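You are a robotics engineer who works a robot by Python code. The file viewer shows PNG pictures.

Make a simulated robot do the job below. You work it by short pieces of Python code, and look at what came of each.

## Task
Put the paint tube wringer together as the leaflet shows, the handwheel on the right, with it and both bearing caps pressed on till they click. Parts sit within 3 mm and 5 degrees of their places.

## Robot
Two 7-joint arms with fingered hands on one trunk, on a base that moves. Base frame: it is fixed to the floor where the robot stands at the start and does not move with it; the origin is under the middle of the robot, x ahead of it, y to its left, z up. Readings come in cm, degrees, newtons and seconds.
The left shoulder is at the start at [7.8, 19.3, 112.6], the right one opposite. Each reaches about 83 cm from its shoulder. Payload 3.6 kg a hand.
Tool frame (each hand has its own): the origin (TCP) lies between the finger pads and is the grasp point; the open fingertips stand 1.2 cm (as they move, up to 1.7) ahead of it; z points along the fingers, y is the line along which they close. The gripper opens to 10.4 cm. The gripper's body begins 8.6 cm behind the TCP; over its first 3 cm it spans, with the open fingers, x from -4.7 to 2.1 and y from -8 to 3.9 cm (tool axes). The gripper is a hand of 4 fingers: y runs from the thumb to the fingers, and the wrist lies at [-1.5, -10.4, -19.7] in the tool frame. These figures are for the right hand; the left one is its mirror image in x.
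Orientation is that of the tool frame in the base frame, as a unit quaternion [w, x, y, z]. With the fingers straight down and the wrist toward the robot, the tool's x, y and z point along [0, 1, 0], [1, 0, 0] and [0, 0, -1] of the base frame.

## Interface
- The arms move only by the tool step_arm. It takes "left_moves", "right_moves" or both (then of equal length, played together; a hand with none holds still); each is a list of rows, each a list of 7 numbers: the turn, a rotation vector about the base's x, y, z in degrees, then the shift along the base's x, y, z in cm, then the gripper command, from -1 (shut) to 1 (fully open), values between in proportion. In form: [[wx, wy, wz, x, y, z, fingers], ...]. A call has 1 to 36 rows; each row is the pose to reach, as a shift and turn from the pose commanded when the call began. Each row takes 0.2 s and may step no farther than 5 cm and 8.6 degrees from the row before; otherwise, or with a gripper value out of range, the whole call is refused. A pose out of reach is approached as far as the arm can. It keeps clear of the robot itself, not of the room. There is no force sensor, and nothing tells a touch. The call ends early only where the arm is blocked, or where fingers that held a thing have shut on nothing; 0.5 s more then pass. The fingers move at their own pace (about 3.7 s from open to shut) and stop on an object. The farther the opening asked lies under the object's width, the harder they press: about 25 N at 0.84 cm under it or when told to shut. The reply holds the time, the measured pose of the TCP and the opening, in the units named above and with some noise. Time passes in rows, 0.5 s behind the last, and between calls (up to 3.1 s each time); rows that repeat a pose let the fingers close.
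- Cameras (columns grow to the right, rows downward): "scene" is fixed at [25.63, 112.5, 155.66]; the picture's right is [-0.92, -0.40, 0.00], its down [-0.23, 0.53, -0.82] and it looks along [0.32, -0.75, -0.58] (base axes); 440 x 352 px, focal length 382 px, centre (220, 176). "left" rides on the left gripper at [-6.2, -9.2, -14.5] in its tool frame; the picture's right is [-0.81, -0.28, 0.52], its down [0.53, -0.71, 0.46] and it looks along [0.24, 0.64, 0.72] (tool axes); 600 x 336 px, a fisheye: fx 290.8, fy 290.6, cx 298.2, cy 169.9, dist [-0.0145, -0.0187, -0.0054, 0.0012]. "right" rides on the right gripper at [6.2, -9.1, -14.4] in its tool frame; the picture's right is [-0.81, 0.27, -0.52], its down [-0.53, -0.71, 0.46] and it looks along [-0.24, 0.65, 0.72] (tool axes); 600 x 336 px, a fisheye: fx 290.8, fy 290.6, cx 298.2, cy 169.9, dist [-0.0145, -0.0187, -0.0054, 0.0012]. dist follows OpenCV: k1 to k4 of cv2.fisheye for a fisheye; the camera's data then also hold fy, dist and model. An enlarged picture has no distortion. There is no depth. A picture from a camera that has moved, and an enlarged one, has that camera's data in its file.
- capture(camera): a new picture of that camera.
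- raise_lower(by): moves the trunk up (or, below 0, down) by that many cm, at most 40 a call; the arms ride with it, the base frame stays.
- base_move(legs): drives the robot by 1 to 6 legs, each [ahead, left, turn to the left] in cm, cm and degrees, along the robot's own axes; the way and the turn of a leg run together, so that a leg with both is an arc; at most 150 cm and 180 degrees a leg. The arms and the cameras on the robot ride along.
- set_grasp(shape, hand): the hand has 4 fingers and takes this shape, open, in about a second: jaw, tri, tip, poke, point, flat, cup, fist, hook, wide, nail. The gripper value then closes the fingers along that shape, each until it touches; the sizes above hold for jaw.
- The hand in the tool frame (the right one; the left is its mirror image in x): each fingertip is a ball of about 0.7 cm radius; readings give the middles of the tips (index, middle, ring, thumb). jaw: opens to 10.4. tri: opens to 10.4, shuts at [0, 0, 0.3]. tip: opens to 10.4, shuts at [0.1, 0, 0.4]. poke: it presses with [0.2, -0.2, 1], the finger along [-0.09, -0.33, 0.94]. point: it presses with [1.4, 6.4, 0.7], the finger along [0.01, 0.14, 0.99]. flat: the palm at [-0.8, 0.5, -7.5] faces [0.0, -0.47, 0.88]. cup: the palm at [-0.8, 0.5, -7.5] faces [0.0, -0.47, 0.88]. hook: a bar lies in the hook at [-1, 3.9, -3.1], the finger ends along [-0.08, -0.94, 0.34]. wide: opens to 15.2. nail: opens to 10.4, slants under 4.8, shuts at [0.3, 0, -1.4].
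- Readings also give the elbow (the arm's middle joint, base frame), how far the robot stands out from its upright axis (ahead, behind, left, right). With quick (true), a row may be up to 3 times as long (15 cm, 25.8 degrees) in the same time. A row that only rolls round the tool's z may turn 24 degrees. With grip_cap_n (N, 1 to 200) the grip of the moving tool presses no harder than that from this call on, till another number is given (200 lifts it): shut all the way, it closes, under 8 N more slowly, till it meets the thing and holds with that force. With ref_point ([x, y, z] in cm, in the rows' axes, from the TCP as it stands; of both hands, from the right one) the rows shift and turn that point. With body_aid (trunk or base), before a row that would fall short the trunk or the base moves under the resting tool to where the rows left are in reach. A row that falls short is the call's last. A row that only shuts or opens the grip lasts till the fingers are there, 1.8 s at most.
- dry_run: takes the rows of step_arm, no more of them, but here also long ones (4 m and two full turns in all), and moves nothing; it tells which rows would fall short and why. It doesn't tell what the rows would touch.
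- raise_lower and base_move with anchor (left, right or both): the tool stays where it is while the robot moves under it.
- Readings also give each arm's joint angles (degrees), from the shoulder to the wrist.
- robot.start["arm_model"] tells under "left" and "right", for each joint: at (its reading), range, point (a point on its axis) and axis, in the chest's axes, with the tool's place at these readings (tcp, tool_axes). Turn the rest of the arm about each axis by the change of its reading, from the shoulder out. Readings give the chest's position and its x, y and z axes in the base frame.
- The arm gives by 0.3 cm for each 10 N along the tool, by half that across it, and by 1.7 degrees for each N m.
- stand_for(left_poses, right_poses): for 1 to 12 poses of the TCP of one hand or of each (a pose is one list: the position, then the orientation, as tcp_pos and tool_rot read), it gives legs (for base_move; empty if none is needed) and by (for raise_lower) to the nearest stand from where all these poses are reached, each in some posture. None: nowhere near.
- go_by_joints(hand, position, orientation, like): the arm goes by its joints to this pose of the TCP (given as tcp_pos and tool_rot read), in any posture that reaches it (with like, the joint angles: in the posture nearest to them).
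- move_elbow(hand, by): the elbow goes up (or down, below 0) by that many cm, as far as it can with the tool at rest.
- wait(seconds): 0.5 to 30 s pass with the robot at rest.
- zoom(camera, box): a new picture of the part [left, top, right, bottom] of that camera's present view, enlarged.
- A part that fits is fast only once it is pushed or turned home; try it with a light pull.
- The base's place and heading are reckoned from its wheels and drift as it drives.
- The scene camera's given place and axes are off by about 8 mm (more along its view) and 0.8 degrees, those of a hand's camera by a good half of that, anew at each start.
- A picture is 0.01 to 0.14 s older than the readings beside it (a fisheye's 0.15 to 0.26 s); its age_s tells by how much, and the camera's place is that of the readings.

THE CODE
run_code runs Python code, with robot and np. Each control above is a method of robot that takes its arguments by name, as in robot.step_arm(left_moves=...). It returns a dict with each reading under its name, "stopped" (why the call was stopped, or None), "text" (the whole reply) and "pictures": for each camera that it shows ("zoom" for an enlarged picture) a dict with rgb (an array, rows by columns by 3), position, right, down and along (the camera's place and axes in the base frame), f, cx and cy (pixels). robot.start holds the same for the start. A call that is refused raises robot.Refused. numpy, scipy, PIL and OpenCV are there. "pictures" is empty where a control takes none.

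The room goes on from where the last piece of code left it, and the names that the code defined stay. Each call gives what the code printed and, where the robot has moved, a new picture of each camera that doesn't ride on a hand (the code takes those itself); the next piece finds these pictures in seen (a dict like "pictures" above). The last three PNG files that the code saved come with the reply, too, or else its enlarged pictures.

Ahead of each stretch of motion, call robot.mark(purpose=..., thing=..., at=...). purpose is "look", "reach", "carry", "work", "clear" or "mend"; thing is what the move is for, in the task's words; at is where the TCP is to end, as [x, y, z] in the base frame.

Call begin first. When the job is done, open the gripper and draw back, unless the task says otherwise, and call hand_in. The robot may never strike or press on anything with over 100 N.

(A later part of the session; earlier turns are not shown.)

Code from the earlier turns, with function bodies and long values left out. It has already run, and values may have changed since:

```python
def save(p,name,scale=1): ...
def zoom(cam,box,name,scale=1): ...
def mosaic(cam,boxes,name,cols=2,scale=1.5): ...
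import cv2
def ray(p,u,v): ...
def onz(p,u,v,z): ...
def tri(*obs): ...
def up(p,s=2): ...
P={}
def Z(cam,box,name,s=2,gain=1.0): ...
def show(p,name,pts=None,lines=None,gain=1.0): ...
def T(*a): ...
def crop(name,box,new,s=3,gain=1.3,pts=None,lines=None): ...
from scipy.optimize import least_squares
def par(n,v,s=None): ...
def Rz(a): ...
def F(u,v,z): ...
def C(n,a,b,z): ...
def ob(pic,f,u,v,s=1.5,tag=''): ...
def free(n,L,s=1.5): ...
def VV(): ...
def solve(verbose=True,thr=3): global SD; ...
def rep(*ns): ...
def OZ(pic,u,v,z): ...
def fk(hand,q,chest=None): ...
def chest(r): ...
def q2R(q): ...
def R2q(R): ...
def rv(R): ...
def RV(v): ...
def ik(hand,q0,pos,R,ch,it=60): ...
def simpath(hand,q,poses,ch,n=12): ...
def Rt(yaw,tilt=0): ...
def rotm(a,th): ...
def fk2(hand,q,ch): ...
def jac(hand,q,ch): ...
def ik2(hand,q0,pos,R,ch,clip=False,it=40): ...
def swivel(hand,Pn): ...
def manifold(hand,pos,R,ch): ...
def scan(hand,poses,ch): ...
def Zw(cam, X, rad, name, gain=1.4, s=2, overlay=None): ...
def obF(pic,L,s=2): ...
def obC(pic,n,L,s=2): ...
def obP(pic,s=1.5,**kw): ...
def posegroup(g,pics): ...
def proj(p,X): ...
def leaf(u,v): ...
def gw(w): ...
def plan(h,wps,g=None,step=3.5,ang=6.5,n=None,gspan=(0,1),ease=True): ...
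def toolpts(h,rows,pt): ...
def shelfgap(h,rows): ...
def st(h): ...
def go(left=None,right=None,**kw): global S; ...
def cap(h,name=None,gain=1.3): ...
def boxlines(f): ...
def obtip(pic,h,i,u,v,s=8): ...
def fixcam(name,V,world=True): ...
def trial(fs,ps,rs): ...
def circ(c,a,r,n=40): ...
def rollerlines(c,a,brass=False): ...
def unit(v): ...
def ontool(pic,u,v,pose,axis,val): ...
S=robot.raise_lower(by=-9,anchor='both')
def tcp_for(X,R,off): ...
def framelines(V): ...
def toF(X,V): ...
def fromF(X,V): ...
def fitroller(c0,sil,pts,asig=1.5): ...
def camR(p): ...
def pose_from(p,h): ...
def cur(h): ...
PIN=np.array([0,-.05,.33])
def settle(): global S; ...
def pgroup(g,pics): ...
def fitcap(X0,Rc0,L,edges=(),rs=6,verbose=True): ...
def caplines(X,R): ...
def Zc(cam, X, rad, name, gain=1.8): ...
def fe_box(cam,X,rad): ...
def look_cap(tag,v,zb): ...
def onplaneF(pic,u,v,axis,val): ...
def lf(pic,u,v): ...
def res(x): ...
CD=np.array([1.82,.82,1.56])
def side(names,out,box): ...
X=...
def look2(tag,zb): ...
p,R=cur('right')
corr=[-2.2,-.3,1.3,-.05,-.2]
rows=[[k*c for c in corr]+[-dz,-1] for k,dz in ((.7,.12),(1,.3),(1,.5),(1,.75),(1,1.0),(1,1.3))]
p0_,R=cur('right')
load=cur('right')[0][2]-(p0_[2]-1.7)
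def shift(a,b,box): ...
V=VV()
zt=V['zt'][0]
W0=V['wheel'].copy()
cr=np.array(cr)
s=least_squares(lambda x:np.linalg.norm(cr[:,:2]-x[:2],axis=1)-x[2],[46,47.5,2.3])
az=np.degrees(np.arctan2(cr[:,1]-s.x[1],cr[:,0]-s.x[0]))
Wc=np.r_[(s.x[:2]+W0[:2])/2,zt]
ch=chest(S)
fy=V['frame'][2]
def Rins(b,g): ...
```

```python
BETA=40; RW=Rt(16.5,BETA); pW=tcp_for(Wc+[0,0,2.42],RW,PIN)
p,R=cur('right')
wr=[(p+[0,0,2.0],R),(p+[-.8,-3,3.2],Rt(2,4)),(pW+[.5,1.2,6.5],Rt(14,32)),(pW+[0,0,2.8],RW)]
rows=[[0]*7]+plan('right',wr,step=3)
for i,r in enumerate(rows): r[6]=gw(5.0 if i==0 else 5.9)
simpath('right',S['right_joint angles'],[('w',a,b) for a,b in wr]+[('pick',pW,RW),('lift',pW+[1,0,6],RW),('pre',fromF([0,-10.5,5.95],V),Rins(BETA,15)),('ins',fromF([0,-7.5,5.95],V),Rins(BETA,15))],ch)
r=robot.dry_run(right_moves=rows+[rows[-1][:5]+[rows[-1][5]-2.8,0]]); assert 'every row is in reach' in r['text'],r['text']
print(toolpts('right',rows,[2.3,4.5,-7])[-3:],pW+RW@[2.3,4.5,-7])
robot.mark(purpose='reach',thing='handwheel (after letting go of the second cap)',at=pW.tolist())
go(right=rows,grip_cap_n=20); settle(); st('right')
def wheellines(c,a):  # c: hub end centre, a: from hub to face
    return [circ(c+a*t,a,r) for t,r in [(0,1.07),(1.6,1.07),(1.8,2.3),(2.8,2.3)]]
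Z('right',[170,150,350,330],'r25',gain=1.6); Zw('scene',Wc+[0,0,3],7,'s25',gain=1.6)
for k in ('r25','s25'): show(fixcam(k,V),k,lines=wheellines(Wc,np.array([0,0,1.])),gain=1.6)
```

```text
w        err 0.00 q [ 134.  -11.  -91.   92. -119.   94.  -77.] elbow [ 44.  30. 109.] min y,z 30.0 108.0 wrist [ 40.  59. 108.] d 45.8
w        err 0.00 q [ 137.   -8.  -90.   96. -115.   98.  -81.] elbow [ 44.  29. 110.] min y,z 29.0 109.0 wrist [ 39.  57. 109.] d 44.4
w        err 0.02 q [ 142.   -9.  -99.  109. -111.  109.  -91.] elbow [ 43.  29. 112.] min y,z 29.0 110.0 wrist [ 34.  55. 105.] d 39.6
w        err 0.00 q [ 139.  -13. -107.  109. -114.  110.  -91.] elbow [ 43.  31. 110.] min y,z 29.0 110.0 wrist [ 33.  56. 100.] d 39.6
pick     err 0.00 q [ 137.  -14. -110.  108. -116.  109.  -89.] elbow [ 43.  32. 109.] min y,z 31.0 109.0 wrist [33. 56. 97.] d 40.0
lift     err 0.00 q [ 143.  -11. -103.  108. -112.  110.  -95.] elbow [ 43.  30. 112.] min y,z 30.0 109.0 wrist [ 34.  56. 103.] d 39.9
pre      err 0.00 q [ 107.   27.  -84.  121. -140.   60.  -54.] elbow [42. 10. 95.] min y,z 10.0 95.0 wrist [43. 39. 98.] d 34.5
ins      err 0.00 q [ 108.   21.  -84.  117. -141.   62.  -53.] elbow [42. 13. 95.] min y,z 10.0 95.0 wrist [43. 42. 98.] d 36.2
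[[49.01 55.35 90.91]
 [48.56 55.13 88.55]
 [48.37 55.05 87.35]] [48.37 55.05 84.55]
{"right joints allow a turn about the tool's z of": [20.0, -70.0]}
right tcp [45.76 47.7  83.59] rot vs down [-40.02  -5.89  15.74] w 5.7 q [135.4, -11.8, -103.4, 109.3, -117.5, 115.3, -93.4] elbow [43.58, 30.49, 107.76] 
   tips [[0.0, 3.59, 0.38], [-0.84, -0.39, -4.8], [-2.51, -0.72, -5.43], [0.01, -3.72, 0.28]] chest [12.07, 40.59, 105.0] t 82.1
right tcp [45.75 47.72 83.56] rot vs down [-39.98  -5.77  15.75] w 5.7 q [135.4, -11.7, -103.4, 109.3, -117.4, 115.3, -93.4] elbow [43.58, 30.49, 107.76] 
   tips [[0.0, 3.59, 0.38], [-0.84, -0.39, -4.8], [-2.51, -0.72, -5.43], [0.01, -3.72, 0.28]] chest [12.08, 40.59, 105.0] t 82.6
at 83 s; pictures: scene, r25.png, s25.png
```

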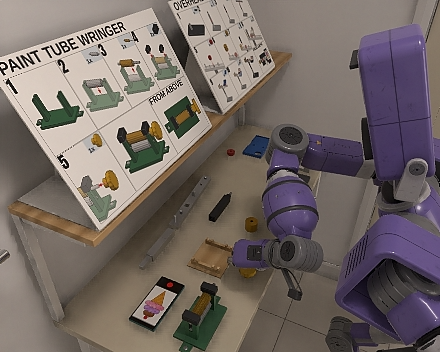

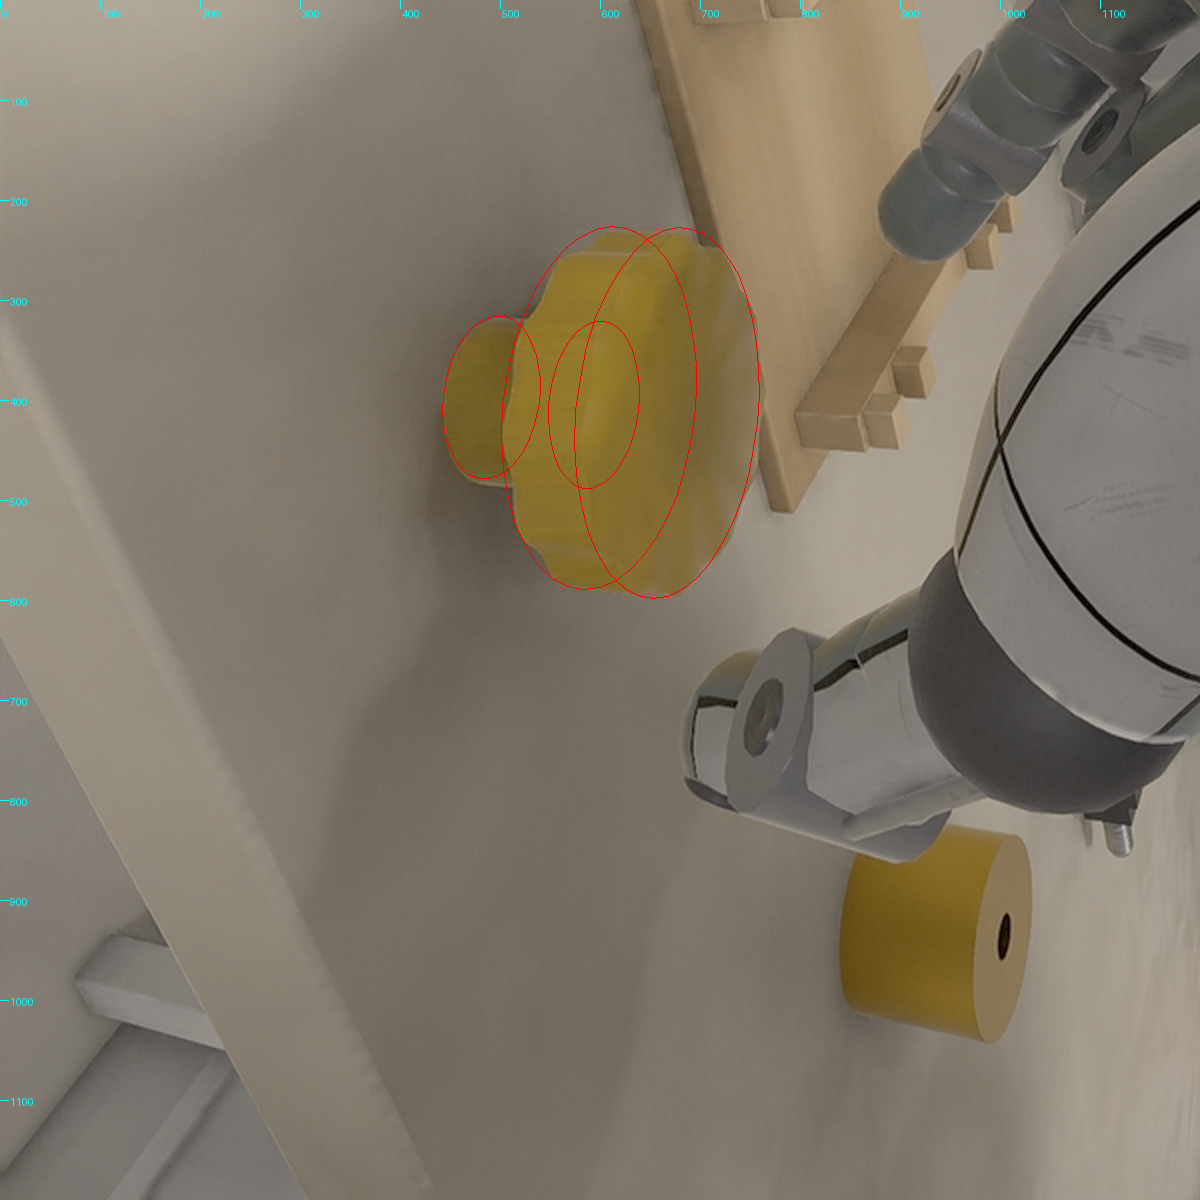

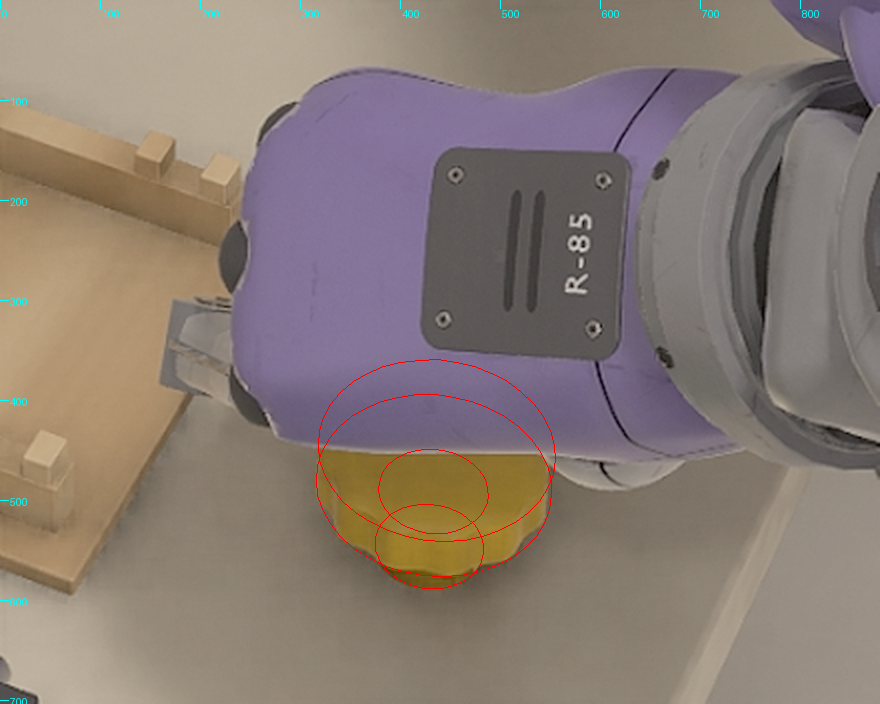

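```python
rows=plan('right',[(pW+[-.03,0,0],RW)],n=5); rows+=[rows[-1][:6]+[-1]]
r=robot.dry_run(right_moves=rows); assert 'every row is in reach' in r['text'],r['text']
go(right=rows,grip_cap_n=16)
Z('right',[200,150,350,300],'r26',gain=1.6); show(fixcam('r26',V),'r26',lines=wheellines(Wc,np.array([0,0,1.])),gain=1.6)
p,R=cur('right'); offw=R.T@(Wc-p); axw=R.T@[0,0,1.]; print(offw,axw)
RI=Rins(BETA,15); pre=fromF([0,-7.7,5.97],V)-RI@offw; print(pre,RI@axw)
half=lambda k:RV(k*rv(RI@R.T))@R
wr=[(p+[0,0,1.6],half(.03)),(p+[1.8,1.2,5],half(.35)),(pre+[-.3,-2.2,1.2],half(.92)),(pre,RI)]
rows=plan('right',wr,step=2.5,ang=6.5)
simpath('right',S['right_joint angles'],[('w',a,b) for a,b in wr],chest(S))
print(len(rows),robot.dry_run(right_moves=rows+[rows[-1][:4]+[rows[-1][4]+3.5,rows[-1][5],-1]])['text'])
print(np.c_[toolpts('right',rows,offw),toolpts('right',rows,[2.3,4.5,-7])].round(1))
```

```text
{"right joints allow a turn about the tool's z of": [10.0, -70.0]}
right tcp [45.89 47.7  80.82] rot vs down [-39.93  -5.75  15.73] w 4.02 q [129.6, -12.2, -106.4, 107.8, -122.7, 115.2, -93.0] elbow [43.57, 30.65, 105.35] 
   tips [[0.01, 2.65, 0.39], [-0.85, -0.33, -5.11], [-2.49, -0.77, -6.02], [-0.01, -2.8, 0.32]] chest [11.95, 40.49, 105.45] t 85.5
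[ 1.73 -0.08  2.24] [-0.65 -0.   -0.76]
[50.42 54.67 84.05] [-0.03 -1.   -0.  ]
w        err 0.02 q [ 131.  -10. -103.  109. -121.  115.  -93.] elbow [ 44.  30. 107.] min y,z 30.0 106.0 wrist [33. 55. 99.] d 39.5
w        err 0.02 q [ 128.    6.  -89.  116. -121.  104.  -85.] elbow [ 45.  21. 106.] min y,z 21.0 106.0 wrist [ 38.  49. 106.] d 36.8
w        err 0.00 q [ 105.   26.  -76.  123. -135.   71.  -65.] elbow [41. 10. 95.] min y,z 10.0 95.0 wrist [ 43.  38. 101.] d 33.8
w        err 0.01 q [  99.   25.  -76.  121. -141.   65.  -61.] elbow [40. 11. 92.] min y,z 10.0 92.0 wrist [43. 39. 98.] d 34.7
17 every row is in reach
right fingertips at the last pose, as now bent (base frame): [[52.8, 58.5, 83.0], [50.6, 53.7, 86.6], [49.9, 52.0, 85.9], [47.5, 58.5, 84.4]]
[[45.8 47.6 78.9 48.5 54.9 85.7]
 [45.8 47.8 80.2 48.7 54.6 87.4]
 [46.  48.3 81.4 49.4 54.2 89.2]
 [46.4 48.8 82.2 50.1 53.8 90.5]
 [46.8 49.4 82.9 50.9 53.4 91.5]
 [47.2 50.  83.3 51.7 53.  92.1]
 [47.5 50.6 83.5 52.3 52.5 92.4]
 [47.8 51.1 83.6 52.9 51.9 92.6]
 [48.1 51.6 83.8 53.4 51.3 92.7]
 [48.5 52.1 84.  53.9 50.8 92.6]
 [48.8 52.7 84.2 54.4 50.2 92.5]
 [49.1 53.2 84.4 54.9 49.8 92.2]
 [49.4 53.9 84.5 55.3 49.5 91.8]
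 [49.7 54.6 84.7 55.6 49.3 91.3]
 [50.  55.4 84.8 56.  49.3 90.6]
 [50.3 56.8 84.3 56.2 50.1 89.6]
 [50.4 57.5 84.  56.3 50.6 88.9]]
at 85 s; pictures: scene, r26.png
```

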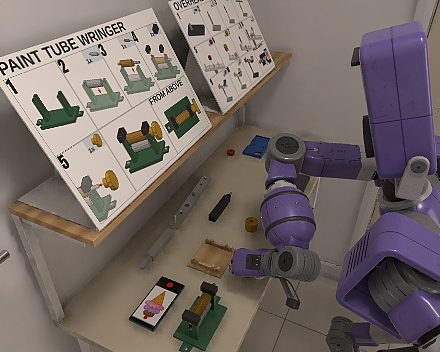

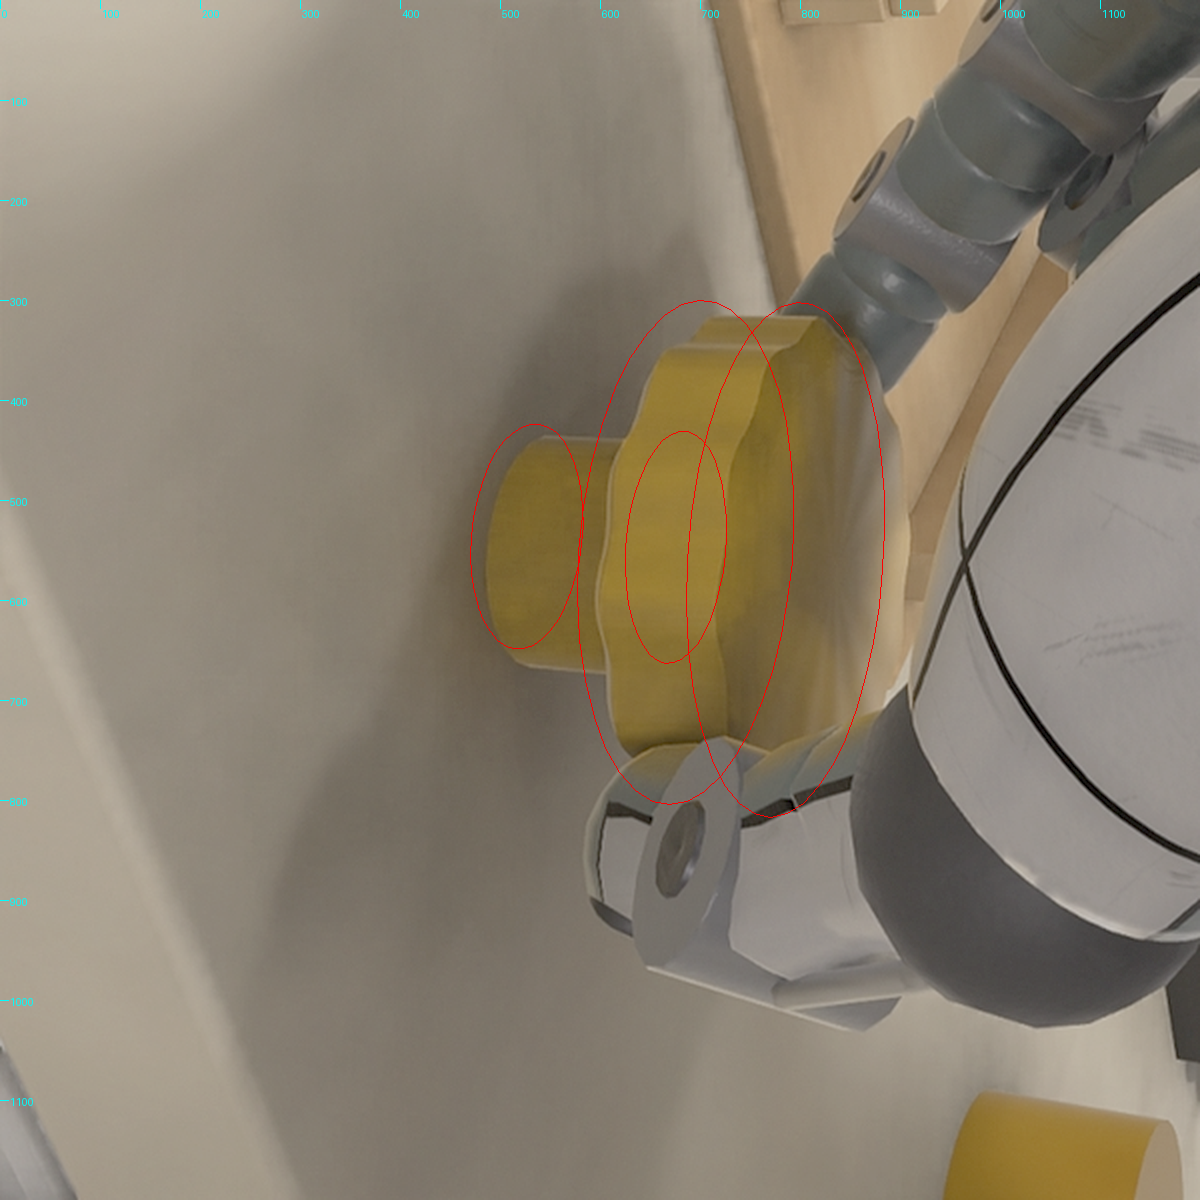

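```python
robot.mark(purpose='carry',thing='handwheel',at=(pre+[0,2.3,0]).tolist())
go(right=rows[:13])
offw=offw+np.array([-.08,-.06,-.1]); pre=fromF([0,-7.75,5.97],V)-RI@offw
p,R=cur('right')
wr=[(pre+[-.2,-1.6,.9],RV(.75*rv(RI@R.T))@R),(pre,RI)]
q=simpath('right',S['right_joint angles'],[('w',a,b) for a,b in wr],chest(S)); ez=fk('right',q,chest(S))[2][3][2]; print(ez)
if ez>91.5:
    rows=plan('right',wr,step=2,ang=5.5); go(right=rows); settle(); st('right')
    Z('right',[130,130,340,330],'r27',gain=1.6); Zw('scene',fromF([0,-8,6],V),5.5,'s27',gain=1.6); Z('left',[360,0,500,12],'l27',gain=1.7)
```

```text
{"right joints allow a turn about the tool's z of": [280.0, -60.0]}
right tcp [49.63 51.14 85.39] rot vs down [31.95  9.36 -2.93] w 3.83 q [117.9, 25.1, -84.6, 123.5, -128.6, 74.1, -65.4] elbow [42.96, 10.41, 100.37] 
   tips [[-0.01, 2.66, 0.4], [-0.84, -0.26, -5.91], [-2.51, -0.39, -6.62], [-0.01, -2.8, 0.32]] chest [11.91, 40.52, 105.24] t 88.5
w        err 0.01 q [ 110.   27.  -82.  123. -135.   64.  -59.] elbow [42.  9. 97.] min y,z 9.0 97.0 wrist [ 43.  38. 100.] d 34.0
w        err 0.00 q [ 106.   26.  -82.  121. -140.   61.  -56.] elbow [41. 10. 95.] min y,z 10.0 95.0 wrist [43. 39. 98.] d 34.8
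94.61481059149035
{"right joints allow a turn about the tool's z of": [280.0, -180.0]}
right tcp [50.35 54.89 84.01] rot vs down [49.77 13.34 -7.87] w 3.83 q [106.0, 25.8, -81.9, 121.0, -139.9, 61.8, -55.8] elbow [41.3, 10.27, 94.53] 
   tips [[-0.01, 2.66, 0.4], [-0.84, -0.26, -5.91], [-2.51, -0.39, -6.62], [-0.18, -2.75, 0.33]] chest [11.9, 40.53, 105.24] t 90.3
right tcp [50.35 54.88 84.03] rot vs down [49.76 13.33 -7.86] w 3.82 q [106.0, 25.8, -81.9, 121.0, -139.9, 61.8, -55.8] elbow [41.45, 10.13, 94.69] 
   tips [[-0.01, 2.66, 0.4], [-0.84, -0.26, -5.91], [-2.51, -0.39, -6.62], [-0.16, -2.81, 0.38]] chest [11.91, 40.53, 105.24] t 90.8
at 91 s; pictures: scene, r27.png, s27.png, l27.png
```

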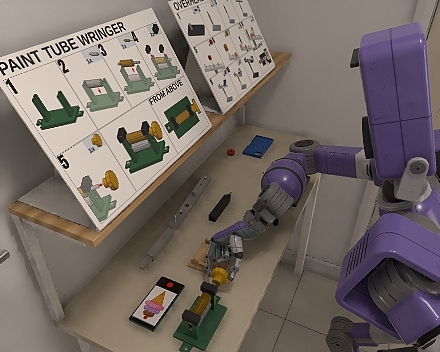

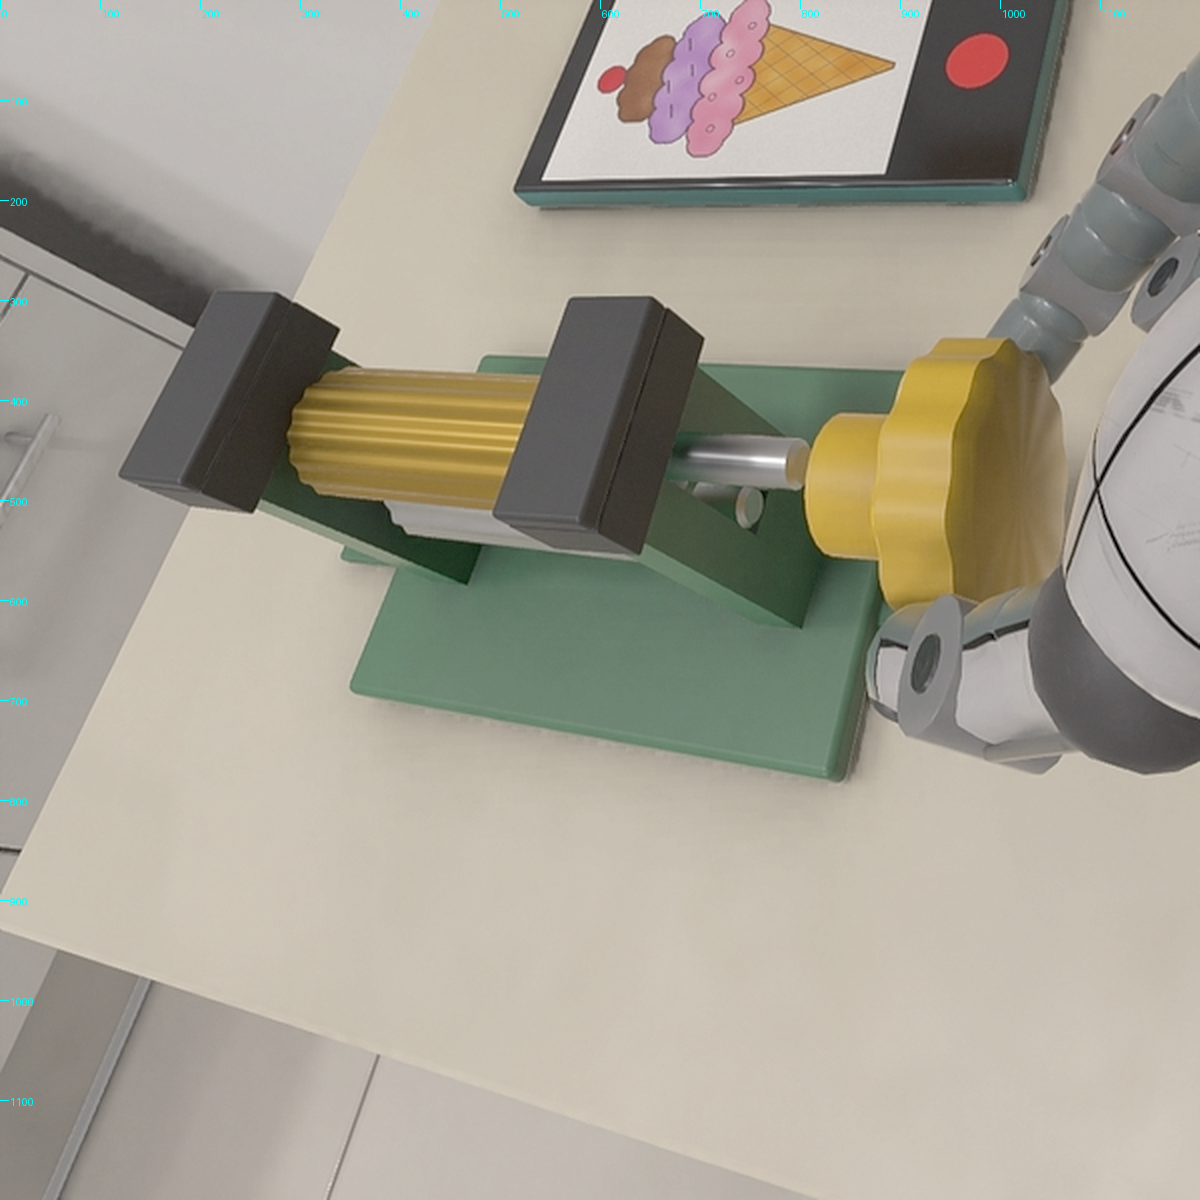

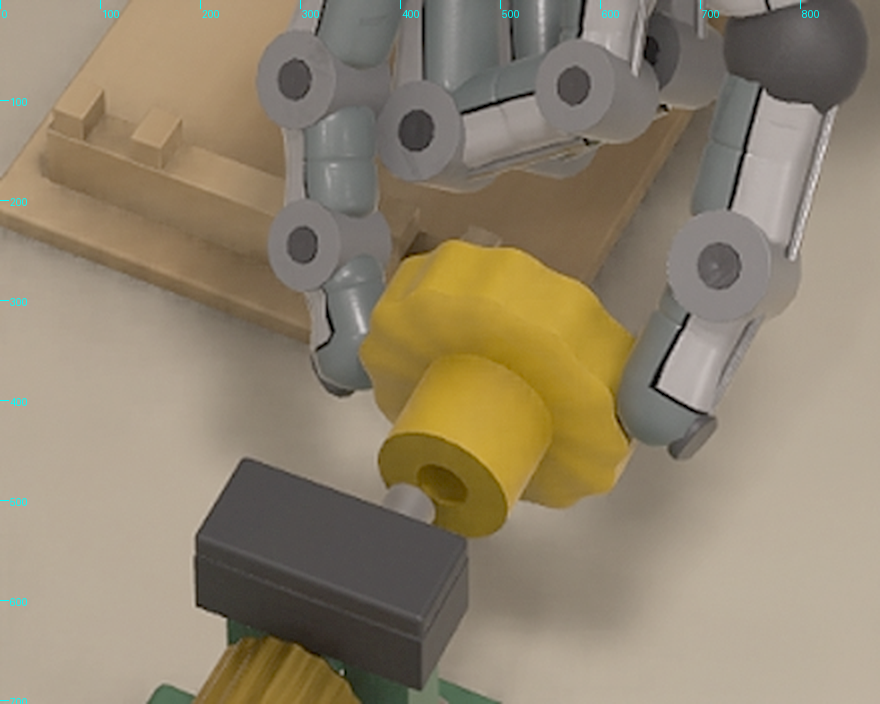

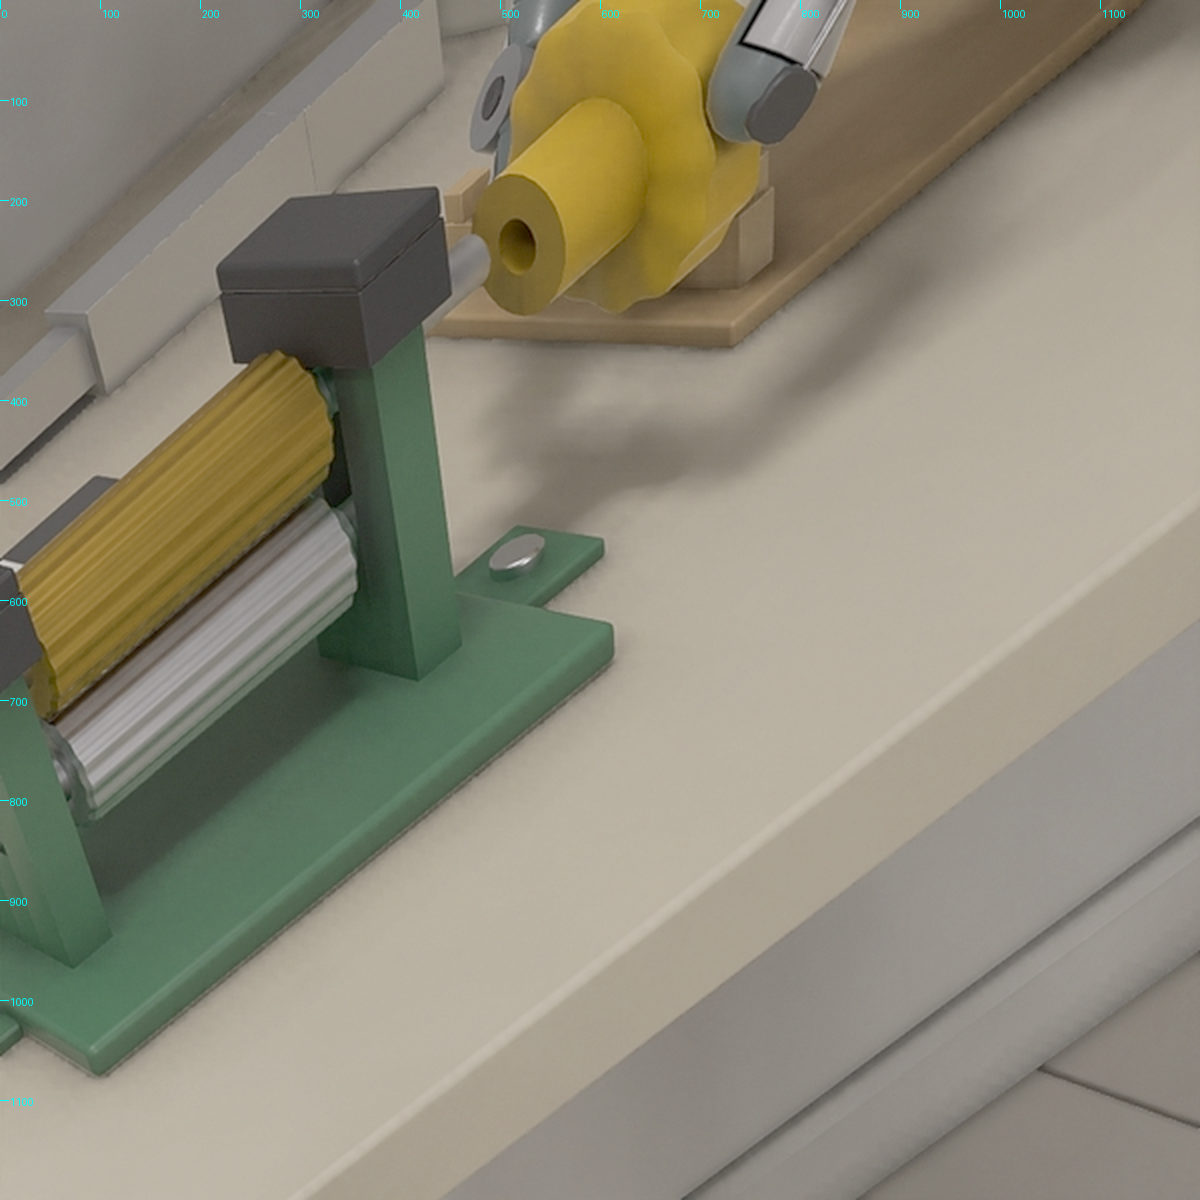

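```python
Z('right',[225,178,325,268],'r27z',gain=1.5)
crop('s27',[340,220,660,560],'s27z',s=3,gain=1.5); crop('l27',[400,0,800,360],'l27z',s=3,gain=1.6);
```

```text
at 91 s; pictures: r27z.png, s27z.png, l27z.png
```

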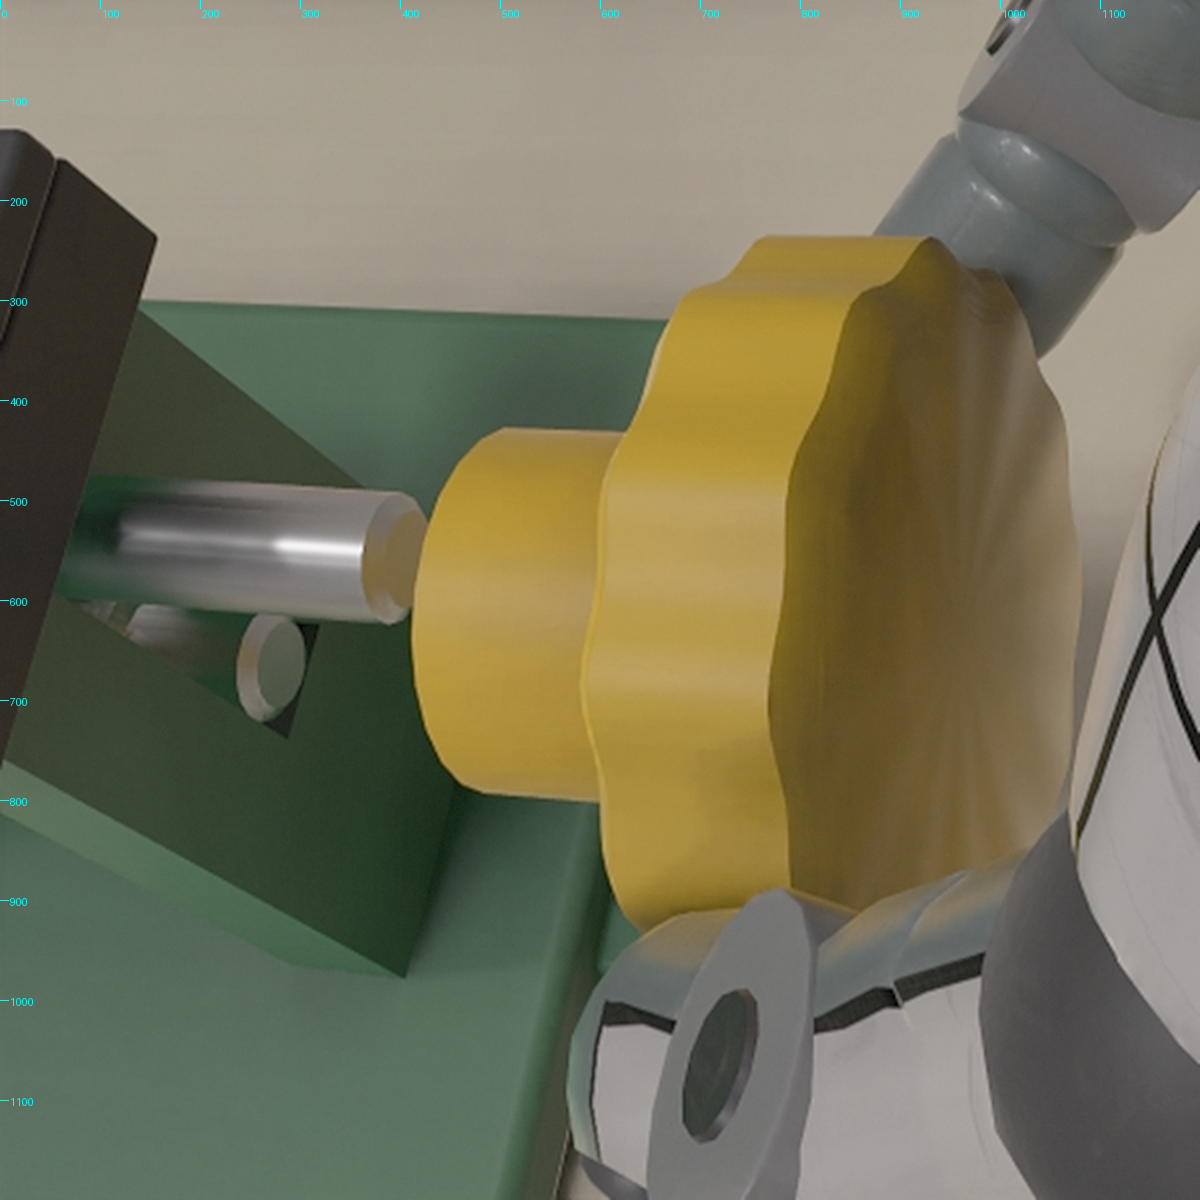

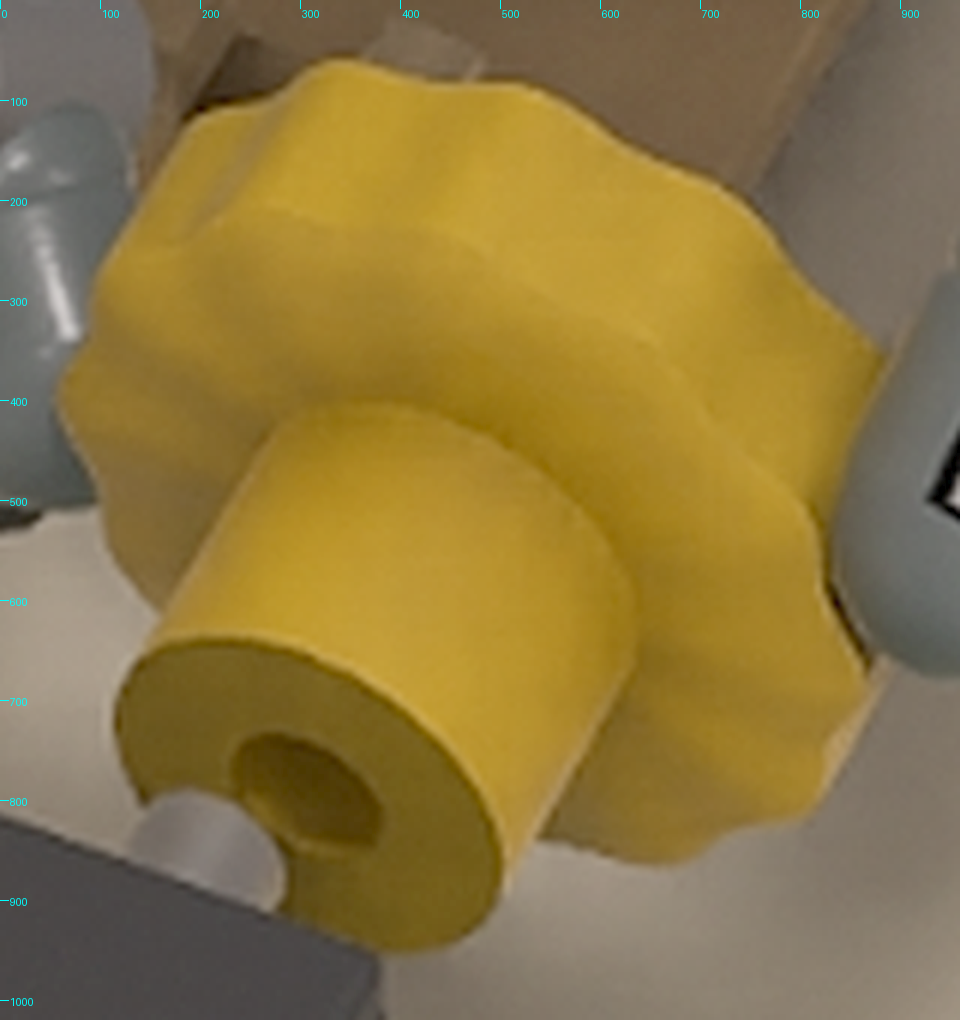

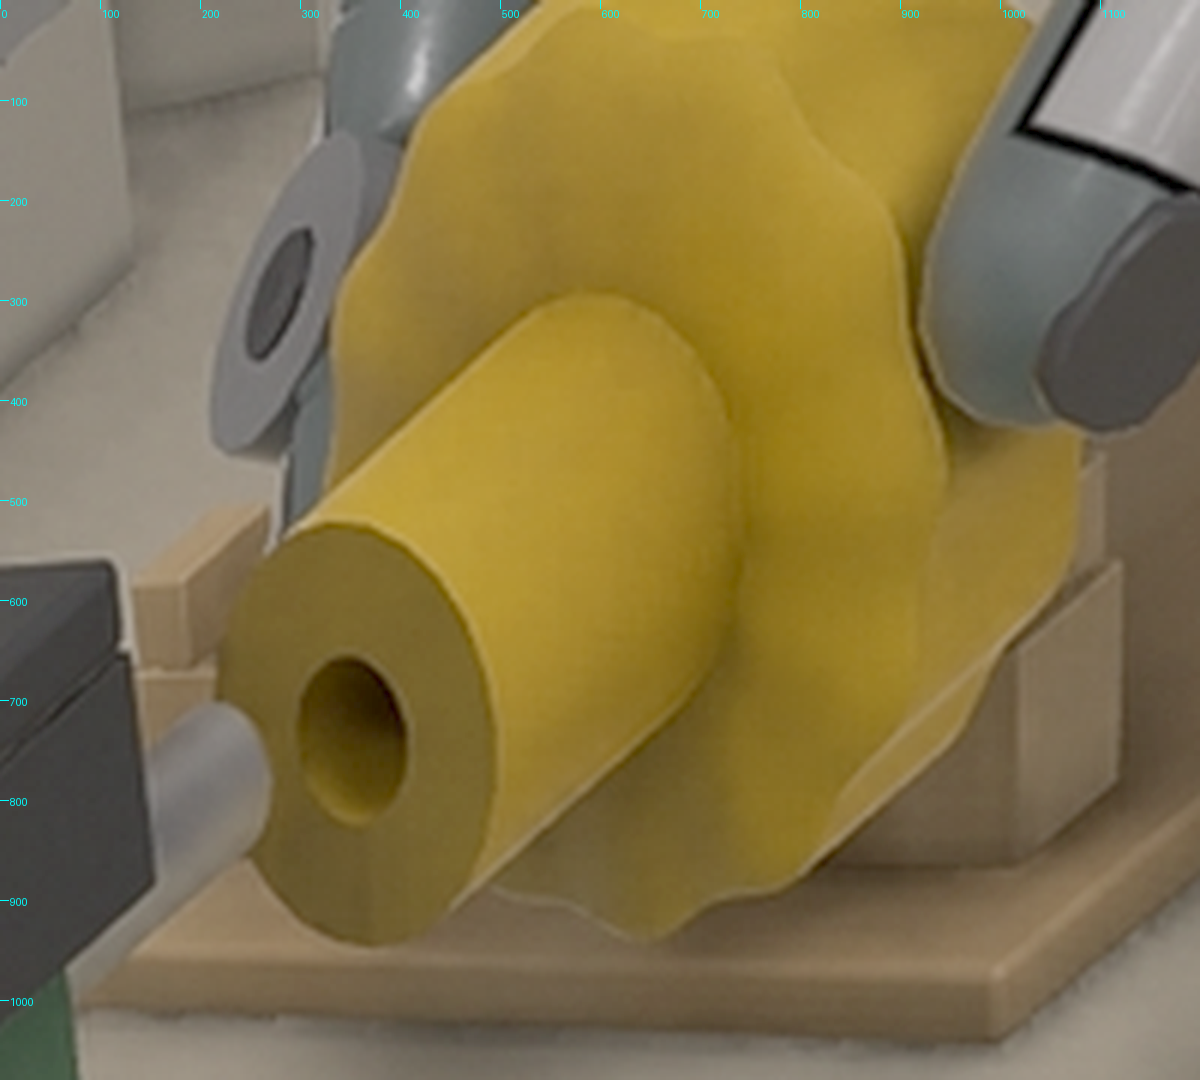

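```python
pgroup('pr27',['r27','r27z']); pgroup('pl27',['l27','l27z'])
obF('r27',[((-2,-2,0),802,628),((-2,1,0),469,585)],2); obF('r27z',[((-2,-2,0),405,978),((-1,-2,1),287,738),((1,-2,1),318,625)],3)
obP('r27',2,scr_corner=(886,174),scr4=(542,180),cone=(895,65),reddot=(977,61))
for cc,u,v in [((-1,-1,0),253,513),((1,-1,0),340,329)]: ob('r27',(lambda cc:(lambda V:fromF(CD*cc+[0,4.2,V['fd'][6]-.96],V)))(cc),u,v,3,'capL')
obF('l27',[((-2,-1,0),418,681),((-2,-2,0),462,642),((2,-1,0),319,655)],2); obP('l27',2,screwR=(517,553))
free('cR1',[('r27',641,554),('l27',451,294),('s27',467,604)],2)
solve(); rep('pr27','pl27','right'); V=VV(); zt=V['zt'][0]; print('cap corner',toF(V['cR1'],V))
def fitaxis(c0,r0,sil,pts,circs,asig):
    V=VV(); cams={k:fixcam(k,V) for k in set(o[0] for o in sil+pts+circs)}
    def ax(x): return Rz(V['frame'][2])@unit([np.tan(np.radians(x[3])),-1,np.tan(np.radians(x[4]))])
    def res(x):
        c=fromF(x[:3],V); a=ax(x); r=[]
        for pic,u,v in sil:
            o,d=ray(cams[pic],u,v); n=unit(np.cross(d,a)); r.append((abs((c-o)@n)-x[5])/.015)
        for pic,u,v,t,sg in pts:
            o,d=ray(cams[pic],u,v); X=c+a*t-o; r+=list((X-d*(X@d))/sg)
        for pic,u,v,t in circs:
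            o,d=ray(cams[pic],u,v); cc=c+a*t; X=o+d*((cc-o)@a)/(d@a); r.append((np.linalg.norm(X-cc)-x[5])/.03)
        return np.r_[r,(x[5]-r0)/.03,x[3:5]/asig,(x[:3]-c0)/.5]
    s=least_squares(res,np.r_[c0,0,0,r0]); sd=np.sqrt(np.diag(np.linalg.inv(s.jac.T@s.jac)))
    print(s.x,'+-',sd,'\n res',s.fun.round(1)); return fromF(s.x[:3],V),ax(s.x),s.x
cs,as_,xs=fitaxis([0,-6.95,5.97],.4,[('r27z',95,475),('r27z',395,491),('r27z',70,599),('r27z',385,622),('s27z',128,848),('s27z',150,812),('s27z',285,900),('l27z',150,748),('l27z',195,708),('l27z',80,985),('l27z',245,848)],[('r27z',402,561,0,.03)],[('r27z',360,565,-.08),('s27z',195,790,-.06),('s27z',258,818,-.04),('l27z',270,780,-.05),('l27z',245,712,-.04)],.7)
cw,aw,xw=fitaxis([0,-7.75,5.97],1.08,[('r27z',510,427),('r27z',622,432),('r27z',485,793),('r27z',598,802),('s27z',160,622),('s27z',270,440),('s27z',512,872),('s27z',630,670),('l27z',305,518),('l27z',525,315),('l27z',450,912),('l27z',680,710)],
 [('s27z',306,790,0,.015),('l27z',354,740,0,.015),('r27z',965,620,3.0,.1)],[('r27z',412,625,0),('r27z',425,532,0),('r27z',425,720,0),('s27z',114,720,0),('s27z',230,640,0),('s27z',502,865,0),('s27z',410,952,0),('l27z',497,770,0),('l27z',340,524,0),('l27z',370,945,0)],8)
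for k in ('r27z','s27z','l27z'): show(fixcam(k,V),'o_'+k,lines=wheellines(cw,aw)+[circ(cw,aw,.42),circ(cs-.08*as_,as_,.4),circ(cs,as_,.32)],gain=1.5)
```

```text
rms 0.5005549263073338
pr27 [ 0.06  0.02 -0.01 -0.01  0.06 -0.  ] +- [0.06 0.07 0.07 0.1  0.1  0.09]
pl27 [ 0.01  0.01 -0.01  0.01 -0.02  0.  ] +- [0.08 0.08 0.08 0.11 0.1  0.1 ]
right [-0.06 -0.   -1.17  0.48  0.33  0.21] +- [0.07 0.06 0.11 0.09 0.09 0.09]
cap corner [-1.78 -5.08  6.7 ]
[ 0.03 -6.99  5.99  0.46 -0.75  0.39] +- [0.01 0.01 0.01 0.34 0.58 0.  ] 
 res [-0.   0.6  0.8  0.5  0.2  0.2  1.2 -0.1  0.1 -1.8 -0.2  0.7  0.2  0.4 -1.3 -0.1 -1.  -0.4 -0.3 -0.3  0.7 -1.1  0.1 -0.1  0. ]
[-0.13 -7.64  5.7   0.65  1.02  1.1 ] +- [0.01 0.01 0.01 0.52 0.61 0.  ] 
 res [-0.9 -1.4  1.6  1.4  0.3 -0.1 -2.3 -1.4  0.4  0.4  0.6  1.9 -2.4  0.3 -1.   0.6  0.8 -0.2 -0.7  0.2 -0.1  0.4  0.6  0.3  0.6 -1.  -1.2 -0.3  0.6
  0.1 -0.5  0.6  0.1  0.1 -0.3  0.2 -0.5]
at 91 s; pictures: o_r27z.png, o_s27z.png, o_l27z.png
```

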